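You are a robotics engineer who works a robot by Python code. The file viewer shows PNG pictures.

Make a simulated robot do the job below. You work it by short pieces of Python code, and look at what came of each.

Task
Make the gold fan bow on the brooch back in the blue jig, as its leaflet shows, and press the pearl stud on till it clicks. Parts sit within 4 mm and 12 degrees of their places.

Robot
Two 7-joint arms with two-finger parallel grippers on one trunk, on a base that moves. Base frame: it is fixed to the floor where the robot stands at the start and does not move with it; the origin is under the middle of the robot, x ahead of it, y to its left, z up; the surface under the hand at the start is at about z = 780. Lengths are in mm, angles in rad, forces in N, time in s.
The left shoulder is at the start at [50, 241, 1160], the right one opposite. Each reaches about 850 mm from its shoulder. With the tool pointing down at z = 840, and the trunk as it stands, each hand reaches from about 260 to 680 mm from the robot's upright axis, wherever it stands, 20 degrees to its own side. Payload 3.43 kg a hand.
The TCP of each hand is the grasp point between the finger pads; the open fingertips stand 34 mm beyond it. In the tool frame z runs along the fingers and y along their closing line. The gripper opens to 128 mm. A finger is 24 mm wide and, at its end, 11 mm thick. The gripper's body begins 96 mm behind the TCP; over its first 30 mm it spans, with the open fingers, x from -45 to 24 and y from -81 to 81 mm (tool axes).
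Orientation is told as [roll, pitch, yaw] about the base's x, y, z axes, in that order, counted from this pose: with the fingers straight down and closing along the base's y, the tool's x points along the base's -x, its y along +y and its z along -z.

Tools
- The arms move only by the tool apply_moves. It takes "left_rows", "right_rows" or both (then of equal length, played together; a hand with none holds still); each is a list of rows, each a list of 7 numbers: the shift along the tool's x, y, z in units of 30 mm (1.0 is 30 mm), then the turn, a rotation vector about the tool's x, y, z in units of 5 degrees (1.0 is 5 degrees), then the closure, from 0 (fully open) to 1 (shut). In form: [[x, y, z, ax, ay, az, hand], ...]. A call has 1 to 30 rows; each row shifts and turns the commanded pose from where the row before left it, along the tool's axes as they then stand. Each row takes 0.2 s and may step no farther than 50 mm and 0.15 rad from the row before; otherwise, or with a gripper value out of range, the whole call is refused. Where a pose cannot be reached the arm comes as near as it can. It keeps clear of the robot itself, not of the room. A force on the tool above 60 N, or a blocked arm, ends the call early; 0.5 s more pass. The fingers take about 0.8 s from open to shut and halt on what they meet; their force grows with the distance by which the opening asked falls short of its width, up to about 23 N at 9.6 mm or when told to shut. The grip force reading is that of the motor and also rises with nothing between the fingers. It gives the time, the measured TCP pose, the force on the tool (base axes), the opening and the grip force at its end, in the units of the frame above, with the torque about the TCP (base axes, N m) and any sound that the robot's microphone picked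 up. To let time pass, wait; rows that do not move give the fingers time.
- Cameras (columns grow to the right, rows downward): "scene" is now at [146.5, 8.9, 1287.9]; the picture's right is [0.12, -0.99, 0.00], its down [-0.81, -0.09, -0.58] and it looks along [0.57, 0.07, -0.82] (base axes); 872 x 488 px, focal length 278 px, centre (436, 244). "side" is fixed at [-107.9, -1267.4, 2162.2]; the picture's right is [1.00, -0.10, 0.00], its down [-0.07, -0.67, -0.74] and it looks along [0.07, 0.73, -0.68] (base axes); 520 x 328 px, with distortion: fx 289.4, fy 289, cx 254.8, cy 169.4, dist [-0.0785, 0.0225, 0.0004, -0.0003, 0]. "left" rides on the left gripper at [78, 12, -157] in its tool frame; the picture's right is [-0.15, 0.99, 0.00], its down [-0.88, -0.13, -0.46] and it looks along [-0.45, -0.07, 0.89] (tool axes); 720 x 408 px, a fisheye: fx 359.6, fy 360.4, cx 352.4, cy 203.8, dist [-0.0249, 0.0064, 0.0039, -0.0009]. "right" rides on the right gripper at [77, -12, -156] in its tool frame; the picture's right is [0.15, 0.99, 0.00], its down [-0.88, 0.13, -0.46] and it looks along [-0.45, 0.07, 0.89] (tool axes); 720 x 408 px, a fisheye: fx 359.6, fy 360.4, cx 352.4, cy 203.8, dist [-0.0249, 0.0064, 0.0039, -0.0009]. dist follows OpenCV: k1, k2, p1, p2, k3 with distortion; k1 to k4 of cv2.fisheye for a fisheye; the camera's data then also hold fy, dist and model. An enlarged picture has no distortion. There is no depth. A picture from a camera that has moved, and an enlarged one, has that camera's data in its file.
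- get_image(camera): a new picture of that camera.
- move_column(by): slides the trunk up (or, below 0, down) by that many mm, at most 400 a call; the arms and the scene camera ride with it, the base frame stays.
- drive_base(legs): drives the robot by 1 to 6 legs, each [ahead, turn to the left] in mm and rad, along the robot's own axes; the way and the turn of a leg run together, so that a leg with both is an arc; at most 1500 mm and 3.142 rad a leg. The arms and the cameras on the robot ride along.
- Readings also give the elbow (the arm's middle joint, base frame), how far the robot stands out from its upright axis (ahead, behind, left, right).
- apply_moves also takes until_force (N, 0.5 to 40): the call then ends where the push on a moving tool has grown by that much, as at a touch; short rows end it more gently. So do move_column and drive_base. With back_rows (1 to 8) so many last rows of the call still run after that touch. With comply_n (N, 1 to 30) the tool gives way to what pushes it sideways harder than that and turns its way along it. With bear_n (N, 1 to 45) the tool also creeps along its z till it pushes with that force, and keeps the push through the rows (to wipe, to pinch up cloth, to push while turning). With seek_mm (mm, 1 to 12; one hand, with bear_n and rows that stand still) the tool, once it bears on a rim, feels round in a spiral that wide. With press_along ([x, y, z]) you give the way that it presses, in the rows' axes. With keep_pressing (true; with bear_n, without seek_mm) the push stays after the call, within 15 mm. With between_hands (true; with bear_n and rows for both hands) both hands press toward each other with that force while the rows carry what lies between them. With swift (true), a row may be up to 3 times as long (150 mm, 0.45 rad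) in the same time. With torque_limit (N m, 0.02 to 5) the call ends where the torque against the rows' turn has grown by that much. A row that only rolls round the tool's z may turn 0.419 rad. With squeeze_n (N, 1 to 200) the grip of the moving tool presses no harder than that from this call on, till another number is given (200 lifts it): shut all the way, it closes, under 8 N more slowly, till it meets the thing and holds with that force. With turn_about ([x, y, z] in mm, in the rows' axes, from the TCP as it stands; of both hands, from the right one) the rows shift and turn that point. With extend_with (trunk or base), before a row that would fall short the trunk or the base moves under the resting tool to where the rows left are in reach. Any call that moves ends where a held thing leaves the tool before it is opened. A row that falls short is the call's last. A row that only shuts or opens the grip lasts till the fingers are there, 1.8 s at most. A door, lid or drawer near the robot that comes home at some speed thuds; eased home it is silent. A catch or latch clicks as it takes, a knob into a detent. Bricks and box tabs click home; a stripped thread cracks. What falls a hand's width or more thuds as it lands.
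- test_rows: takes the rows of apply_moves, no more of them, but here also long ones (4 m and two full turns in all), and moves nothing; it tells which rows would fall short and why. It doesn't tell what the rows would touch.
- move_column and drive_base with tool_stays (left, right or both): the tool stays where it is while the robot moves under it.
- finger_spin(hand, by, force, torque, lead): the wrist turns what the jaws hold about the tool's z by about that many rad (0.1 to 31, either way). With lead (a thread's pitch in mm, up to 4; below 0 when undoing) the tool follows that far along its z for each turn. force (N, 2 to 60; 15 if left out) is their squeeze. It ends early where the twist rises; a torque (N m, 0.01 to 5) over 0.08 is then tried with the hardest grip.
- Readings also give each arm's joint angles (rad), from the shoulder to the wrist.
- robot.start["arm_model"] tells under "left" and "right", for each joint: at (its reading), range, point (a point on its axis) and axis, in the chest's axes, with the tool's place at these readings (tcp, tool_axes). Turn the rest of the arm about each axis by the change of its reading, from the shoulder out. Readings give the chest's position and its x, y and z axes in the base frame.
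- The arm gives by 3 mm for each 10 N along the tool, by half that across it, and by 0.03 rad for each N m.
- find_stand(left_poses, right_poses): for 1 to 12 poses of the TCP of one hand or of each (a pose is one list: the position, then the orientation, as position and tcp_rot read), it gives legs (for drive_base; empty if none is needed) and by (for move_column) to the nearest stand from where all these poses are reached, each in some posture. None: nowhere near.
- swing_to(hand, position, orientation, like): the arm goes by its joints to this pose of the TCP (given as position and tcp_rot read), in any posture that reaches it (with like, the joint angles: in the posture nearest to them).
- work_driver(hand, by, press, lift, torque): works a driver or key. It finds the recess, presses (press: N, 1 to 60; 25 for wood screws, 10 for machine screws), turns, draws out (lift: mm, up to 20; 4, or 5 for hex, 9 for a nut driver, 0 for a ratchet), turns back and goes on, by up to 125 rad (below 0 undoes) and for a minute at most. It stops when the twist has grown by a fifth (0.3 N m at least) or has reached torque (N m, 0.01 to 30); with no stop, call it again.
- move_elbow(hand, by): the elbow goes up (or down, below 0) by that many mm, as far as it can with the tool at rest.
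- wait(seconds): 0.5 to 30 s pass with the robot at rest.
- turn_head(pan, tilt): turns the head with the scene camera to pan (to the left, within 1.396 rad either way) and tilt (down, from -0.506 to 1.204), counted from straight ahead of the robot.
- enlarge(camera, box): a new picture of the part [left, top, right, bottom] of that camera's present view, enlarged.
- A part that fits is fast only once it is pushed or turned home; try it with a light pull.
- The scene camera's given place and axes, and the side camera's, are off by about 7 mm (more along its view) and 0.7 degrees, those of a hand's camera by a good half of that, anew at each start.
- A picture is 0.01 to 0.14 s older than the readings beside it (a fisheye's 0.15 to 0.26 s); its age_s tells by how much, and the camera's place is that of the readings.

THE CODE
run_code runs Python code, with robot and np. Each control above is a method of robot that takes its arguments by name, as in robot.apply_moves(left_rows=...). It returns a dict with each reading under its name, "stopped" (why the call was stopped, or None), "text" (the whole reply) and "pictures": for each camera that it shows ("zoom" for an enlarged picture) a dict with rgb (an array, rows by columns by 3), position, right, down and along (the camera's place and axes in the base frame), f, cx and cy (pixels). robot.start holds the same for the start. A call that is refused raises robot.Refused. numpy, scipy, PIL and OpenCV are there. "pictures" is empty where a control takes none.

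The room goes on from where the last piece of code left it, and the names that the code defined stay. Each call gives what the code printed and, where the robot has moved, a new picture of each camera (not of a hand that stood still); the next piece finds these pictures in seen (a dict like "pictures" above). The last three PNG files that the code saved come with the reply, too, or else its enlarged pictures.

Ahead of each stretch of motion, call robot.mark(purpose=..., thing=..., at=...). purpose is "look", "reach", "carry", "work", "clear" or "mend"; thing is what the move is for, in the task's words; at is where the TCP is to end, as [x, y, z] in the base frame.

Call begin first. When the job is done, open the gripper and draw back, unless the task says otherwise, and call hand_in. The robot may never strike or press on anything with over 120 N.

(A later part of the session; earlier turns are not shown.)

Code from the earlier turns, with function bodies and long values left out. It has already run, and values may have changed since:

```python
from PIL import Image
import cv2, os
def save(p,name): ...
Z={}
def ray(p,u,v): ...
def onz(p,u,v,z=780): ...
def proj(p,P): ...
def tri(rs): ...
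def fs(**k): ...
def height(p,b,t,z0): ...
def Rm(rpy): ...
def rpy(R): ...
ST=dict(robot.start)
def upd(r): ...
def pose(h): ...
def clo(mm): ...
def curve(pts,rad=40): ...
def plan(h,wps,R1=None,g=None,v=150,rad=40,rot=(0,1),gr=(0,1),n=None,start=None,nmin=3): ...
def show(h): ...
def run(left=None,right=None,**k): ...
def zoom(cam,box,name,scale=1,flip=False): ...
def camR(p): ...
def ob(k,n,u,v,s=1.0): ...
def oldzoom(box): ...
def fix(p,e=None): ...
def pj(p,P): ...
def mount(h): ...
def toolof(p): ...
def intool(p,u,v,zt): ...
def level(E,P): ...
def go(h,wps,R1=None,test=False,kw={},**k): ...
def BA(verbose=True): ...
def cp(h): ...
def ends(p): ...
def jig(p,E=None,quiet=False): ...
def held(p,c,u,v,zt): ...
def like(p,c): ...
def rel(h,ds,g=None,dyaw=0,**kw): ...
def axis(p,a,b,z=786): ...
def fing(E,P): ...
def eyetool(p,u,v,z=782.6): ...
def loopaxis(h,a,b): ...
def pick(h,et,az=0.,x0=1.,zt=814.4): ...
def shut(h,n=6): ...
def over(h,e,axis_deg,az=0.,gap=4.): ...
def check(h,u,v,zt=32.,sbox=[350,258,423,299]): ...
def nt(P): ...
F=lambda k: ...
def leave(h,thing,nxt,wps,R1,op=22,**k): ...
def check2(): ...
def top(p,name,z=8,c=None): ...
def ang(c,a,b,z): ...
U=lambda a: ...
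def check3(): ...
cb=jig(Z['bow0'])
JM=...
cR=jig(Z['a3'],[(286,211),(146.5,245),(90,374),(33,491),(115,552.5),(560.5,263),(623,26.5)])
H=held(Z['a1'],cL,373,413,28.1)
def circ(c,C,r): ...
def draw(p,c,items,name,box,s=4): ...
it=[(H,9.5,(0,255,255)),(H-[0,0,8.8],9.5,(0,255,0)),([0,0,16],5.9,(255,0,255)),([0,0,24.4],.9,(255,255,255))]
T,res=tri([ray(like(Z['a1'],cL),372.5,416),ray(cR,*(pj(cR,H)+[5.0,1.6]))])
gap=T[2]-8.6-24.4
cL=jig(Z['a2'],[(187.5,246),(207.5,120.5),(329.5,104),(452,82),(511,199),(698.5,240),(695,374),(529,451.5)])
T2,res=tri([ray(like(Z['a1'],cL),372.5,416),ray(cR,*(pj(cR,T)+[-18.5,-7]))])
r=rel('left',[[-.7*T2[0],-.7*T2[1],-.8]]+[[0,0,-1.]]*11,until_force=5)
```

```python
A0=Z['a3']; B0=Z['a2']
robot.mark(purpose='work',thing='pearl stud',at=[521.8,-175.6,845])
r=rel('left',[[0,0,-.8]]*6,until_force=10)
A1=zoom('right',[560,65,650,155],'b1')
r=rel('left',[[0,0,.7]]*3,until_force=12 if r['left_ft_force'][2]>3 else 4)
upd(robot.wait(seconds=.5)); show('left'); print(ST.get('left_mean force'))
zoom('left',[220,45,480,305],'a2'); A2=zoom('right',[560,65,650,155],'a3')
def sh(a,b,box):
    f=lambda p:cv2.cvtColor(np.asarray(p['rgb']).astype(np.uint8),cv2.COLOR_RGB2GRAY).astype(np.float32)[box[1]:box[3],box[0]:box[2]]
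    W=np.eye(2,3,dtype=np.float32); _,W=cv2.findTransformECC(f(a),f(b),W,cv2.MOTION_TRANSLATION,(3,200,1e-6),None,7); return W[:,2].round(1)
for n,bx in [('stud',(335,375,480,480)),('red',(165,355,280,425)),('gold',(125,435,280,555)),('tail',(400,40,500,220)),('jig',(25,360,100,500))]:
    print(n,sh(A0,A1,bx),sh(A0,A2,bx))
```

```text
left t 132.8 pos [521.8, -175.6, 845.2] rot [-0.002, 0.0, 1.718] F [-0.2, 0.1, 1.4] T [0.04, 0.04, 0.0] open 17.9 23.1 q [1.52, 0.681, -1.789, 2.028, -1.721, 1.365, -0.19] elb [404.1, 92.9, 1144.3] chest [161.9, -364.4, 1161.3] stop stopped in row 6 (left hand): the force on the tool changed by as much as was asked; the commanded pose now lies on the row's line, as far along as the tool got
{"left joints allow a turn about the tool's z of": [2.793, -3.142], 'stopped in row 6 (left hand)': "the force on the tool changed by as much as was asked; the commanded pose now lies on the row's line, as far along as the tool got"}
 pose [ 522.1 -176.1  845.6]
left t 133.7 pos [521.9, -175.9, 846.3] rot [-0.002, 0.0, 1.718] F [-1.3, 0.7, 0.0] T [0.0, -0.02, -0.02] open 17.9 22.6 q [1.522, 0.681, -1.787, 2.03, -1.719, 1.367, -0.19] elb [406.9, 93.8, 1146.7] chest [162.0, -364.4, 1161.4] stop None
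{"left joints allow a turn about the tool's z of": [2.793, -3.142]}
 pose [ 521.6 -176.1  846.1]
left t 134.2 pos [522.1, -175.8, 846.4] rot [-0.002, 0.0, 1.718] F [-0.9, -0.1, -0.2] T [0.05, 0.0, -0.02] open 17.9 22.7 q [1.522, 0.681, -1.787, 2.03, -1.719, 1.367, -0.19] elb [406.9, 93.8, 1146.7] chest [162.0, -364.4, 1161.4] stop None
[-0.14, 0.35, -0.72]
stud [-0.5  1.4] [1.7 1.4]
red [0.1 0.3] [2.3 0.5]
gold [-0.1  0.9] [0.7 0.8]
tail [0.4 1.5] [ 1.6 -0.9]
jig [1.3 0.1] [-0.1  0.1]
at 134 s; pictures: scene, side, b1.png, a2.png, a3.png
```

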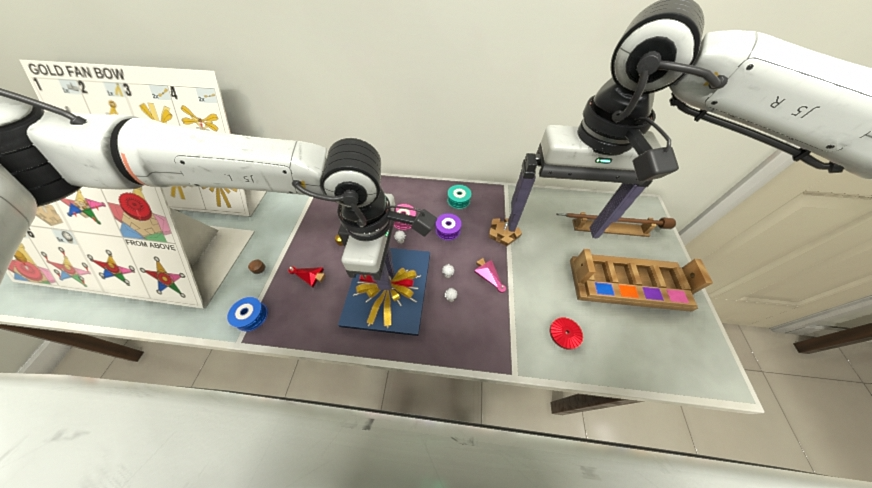

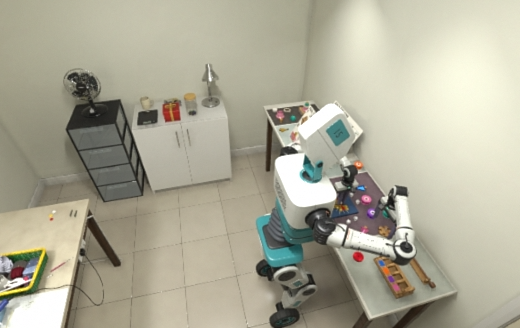

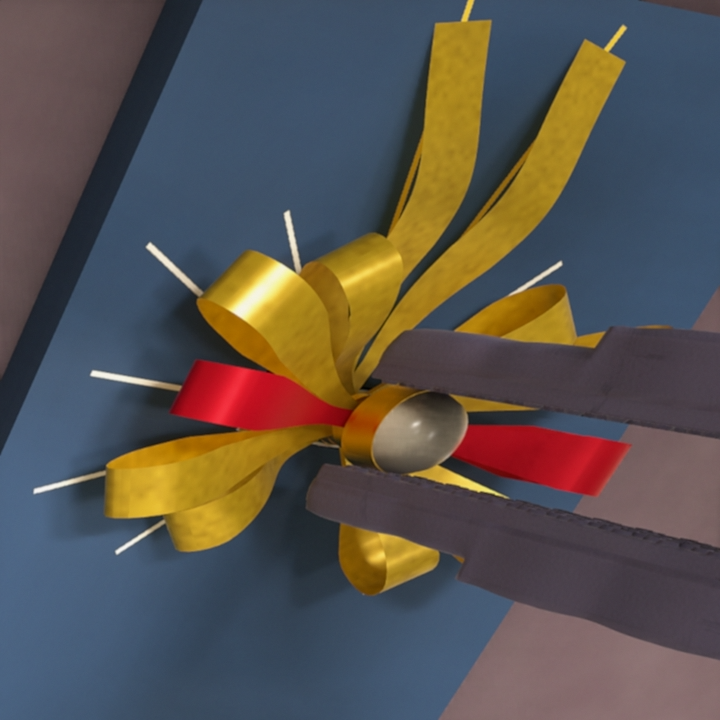

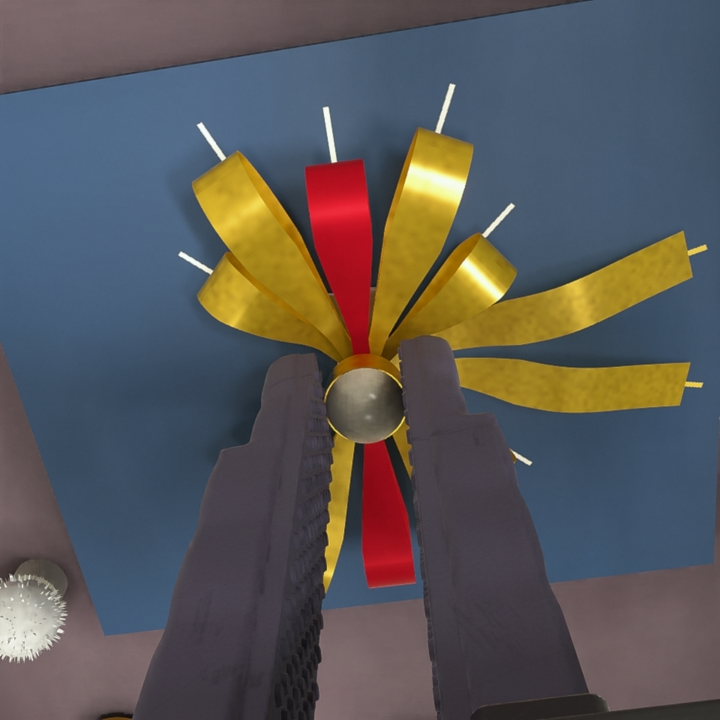

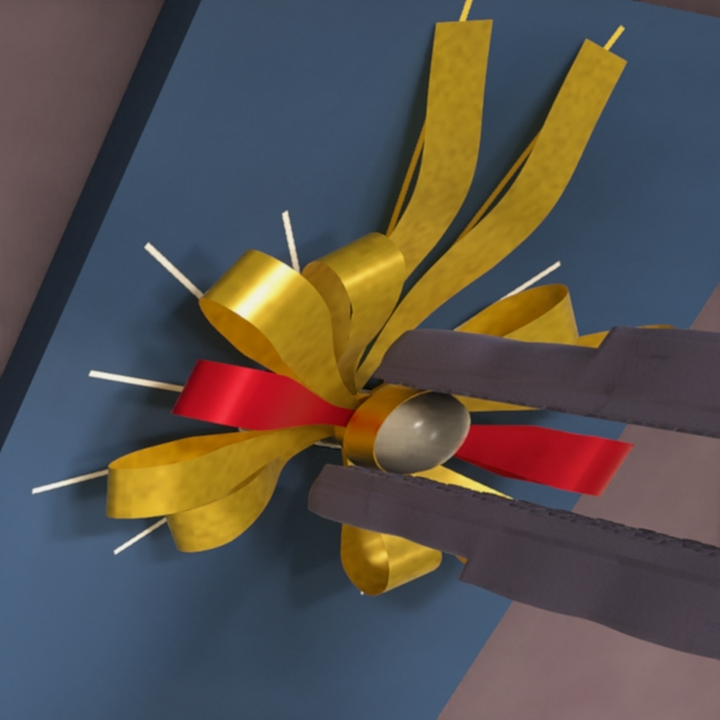

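```python
robot.mark(purpose='work',thing='pearl stud',at=[521.8,-175.6,845])
rel('left',[[0,0,-.6]]*3,until_force=3)
robot.mark(purpose='clear',thing='pearl stud',at=[490,-20,985])
run(left=[[0,0,0,0,0,0,clo(27)]])
P,_=cp('left')
go('left',[[P[0],P[1],905],[490,-20,985]],g=0.,gr=(.2,.85),v=130,rad=30,test=True)
upd(robot.wait(seconds=1))
zoom('scene',[335,255,440,335],'a1'); zoom('right',[560,65,650,155],'a3'); zoom('scene',[366,272,410,297],'a2')
```

```text
left t 134.9 pos [522.8, -174.4, 845.1] rot [-0.002, 0.002, 1.718] F [0.4, -1.0, -0.4] T [-0.03, 0.01, -0.02] open 17.9 23.2 q [1.52, 0.684, -1.787, 2.03, -1.721, 1.363, -0.194] elb [403.6, 96.8, 1146.8] chest [162.0, -364.4, 1161.4] stop None
{"left joints allow a turn about the tool's z of": [2.793, -3.142]}
 pose [ 522.5 -174.7  844.5]
left t 135.7 pos [522.8, -174.2, 845.1] rot [-0.002, 0.002, 1.718] F [-0.1, -0.5, -0.9] T [0.0, 0.01, 0.02] open 27.0 0.0 q [1.52, 0.684, -1.787, 2.03, -1.723, 1.363, -0.194] elb [403.6, 96.8, 1146.8] chest [162.0, -364.4, 1161.4] stop None
{'left_mean force': [0.03, -0.32, 0.11], 'right_mean force': [-0.33, 0.15, -0.03], "left joints allow a turn about the tool's z of": [2.793, -3.142]}
9 every row is in reach
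left t 138.0 pos [488.7, -22.0, 986.7] rot [-0.006, 0.007, 1.718] F [0.1, -0.4, 0.3] T [-0.03, -0.03, -0.02] open 127.9 0.0 q [1.803, 1.211, -1.621, 2.138, -1.414, 1.658, -0.625] elb [265.6, 179.5, 1186.5] chest [162.6, -364.4, 1161.6] stop None
{"left joints allow a turn about the tool's z of": [2.269, -3.665]}
 cam pose [488.6 -22.  986.7] [-0.0055, 0.0071, 1.7184]
at 139 s; pictures: scene, left, side, a1.png, a3.png, a2.png
```

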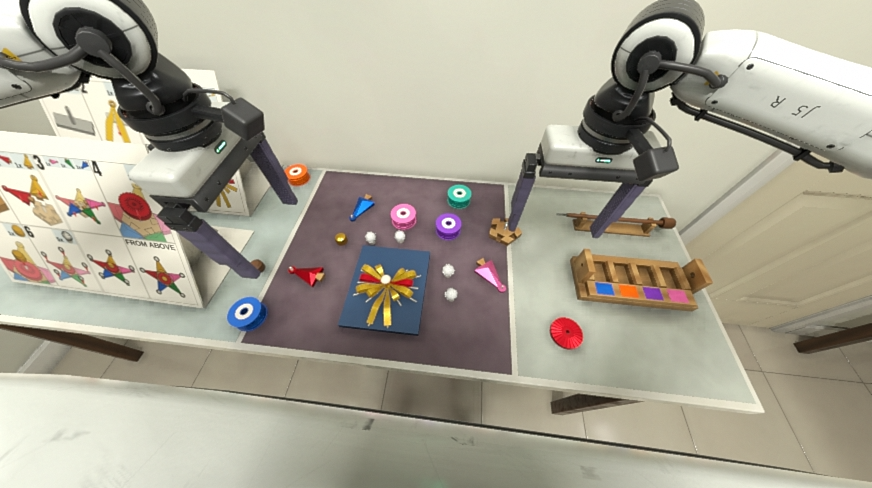

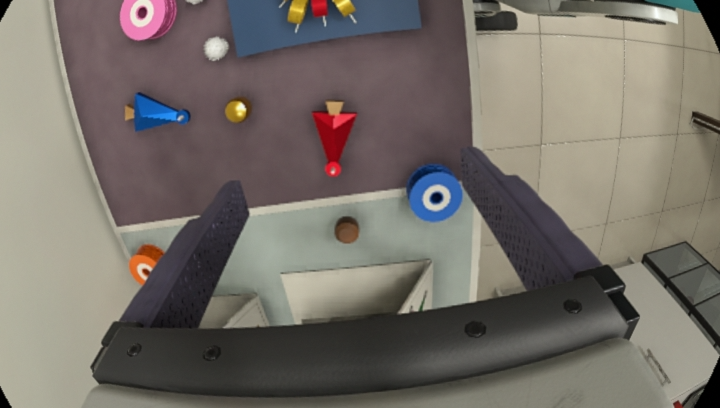

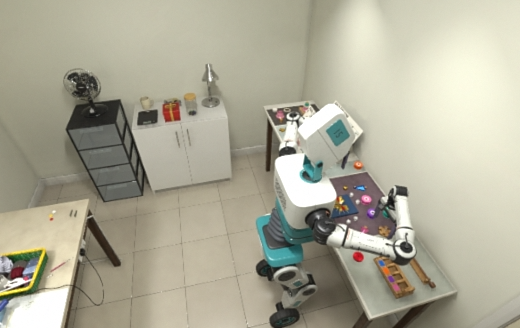

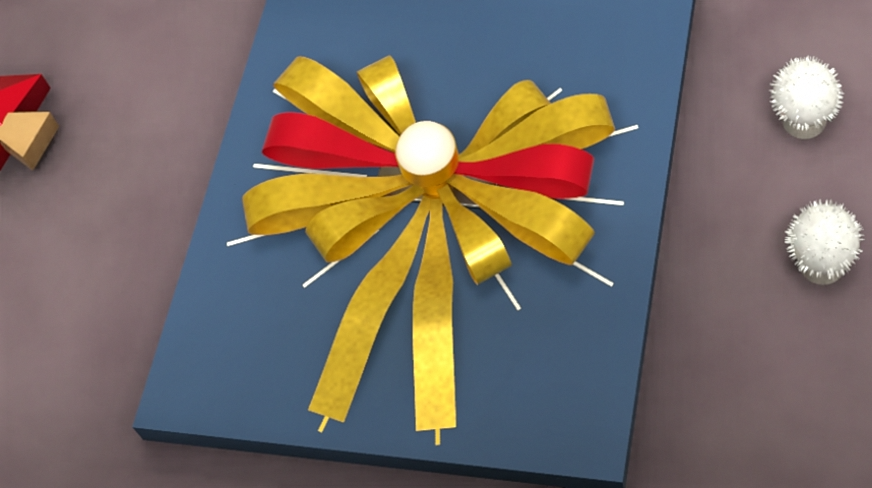

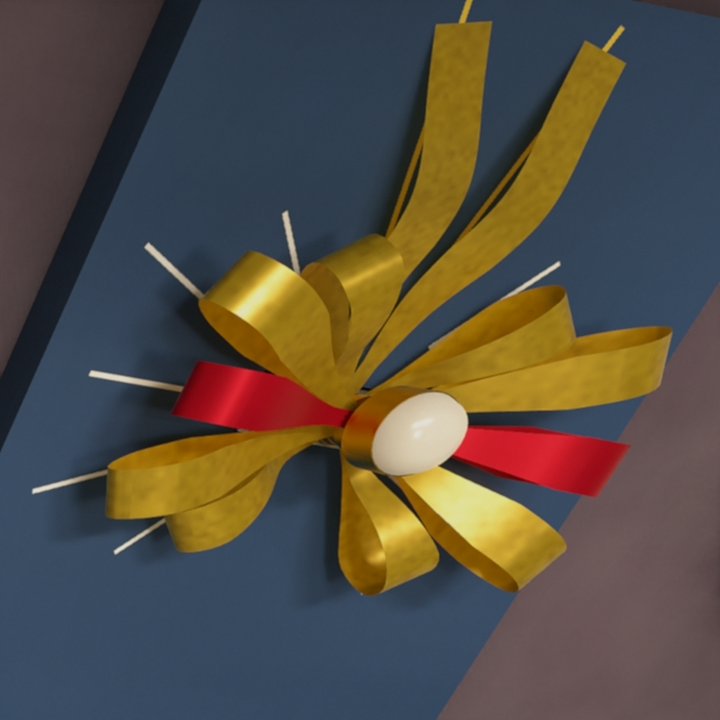

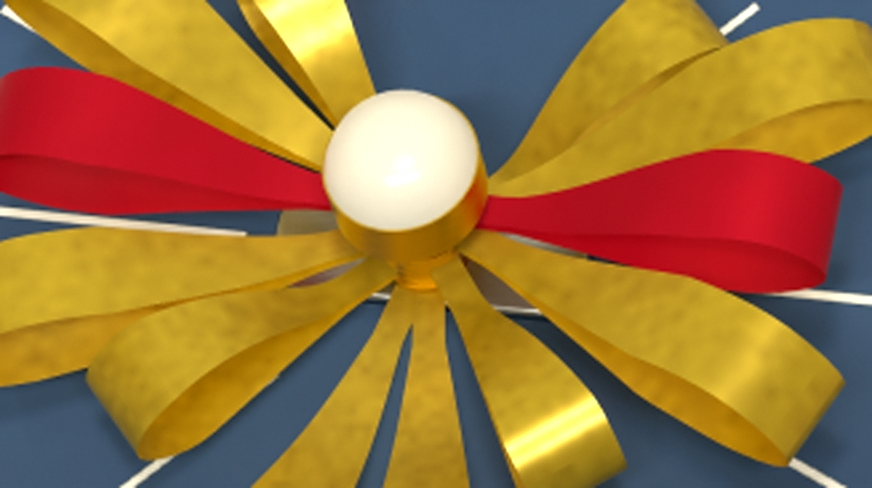

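```python
c=jig(Z['a1'])
print('red',ang(c,(264,139),(592,171),19),98.4)
print('long1',ang(c,(245,213),(610,112),13),122.9,'long2',ang(c,(285,72),(585,245),16),73.9)
print('short2',ang(c,(375,65),(494,274),11),49.4,'short1',ang(c,(318,246),(539,96),9),147.4)
print('tails',ang(c,(326,416),(436,429),1),98.4)
cR=jig(Z['a3'],[(286,211),(146.5,245),(90,374),(33,491),(115,552.5),(560,263),(623,26.5)])
print('stud rim',tri([ray(c,426.5,149),ray(cR,416,433)]))
```

```text
jig fit scene 10 pts rms mm 0.11 [ 0.2 -1.1  1.9  0.9  1.4 -0.9]
red 98.6 98.4
long1 122.4 122.9 long2 73.6 73.9
short2 46.1 49.4 short1 144.0 147.4
tails 98.0 98.4
 jig fit right 7 pts rms mm 0.17 [-1.3  0.   2.2 -3.2  5.2  0. ]
stud rim (array([ 0.1,  0.1, 24.7]), [0.037492583838571264, 0.03749258383857603])
at 139 s; pictures: none, as the robot has not moved
```

Request:
hand_in()

```text
Handed in.
```

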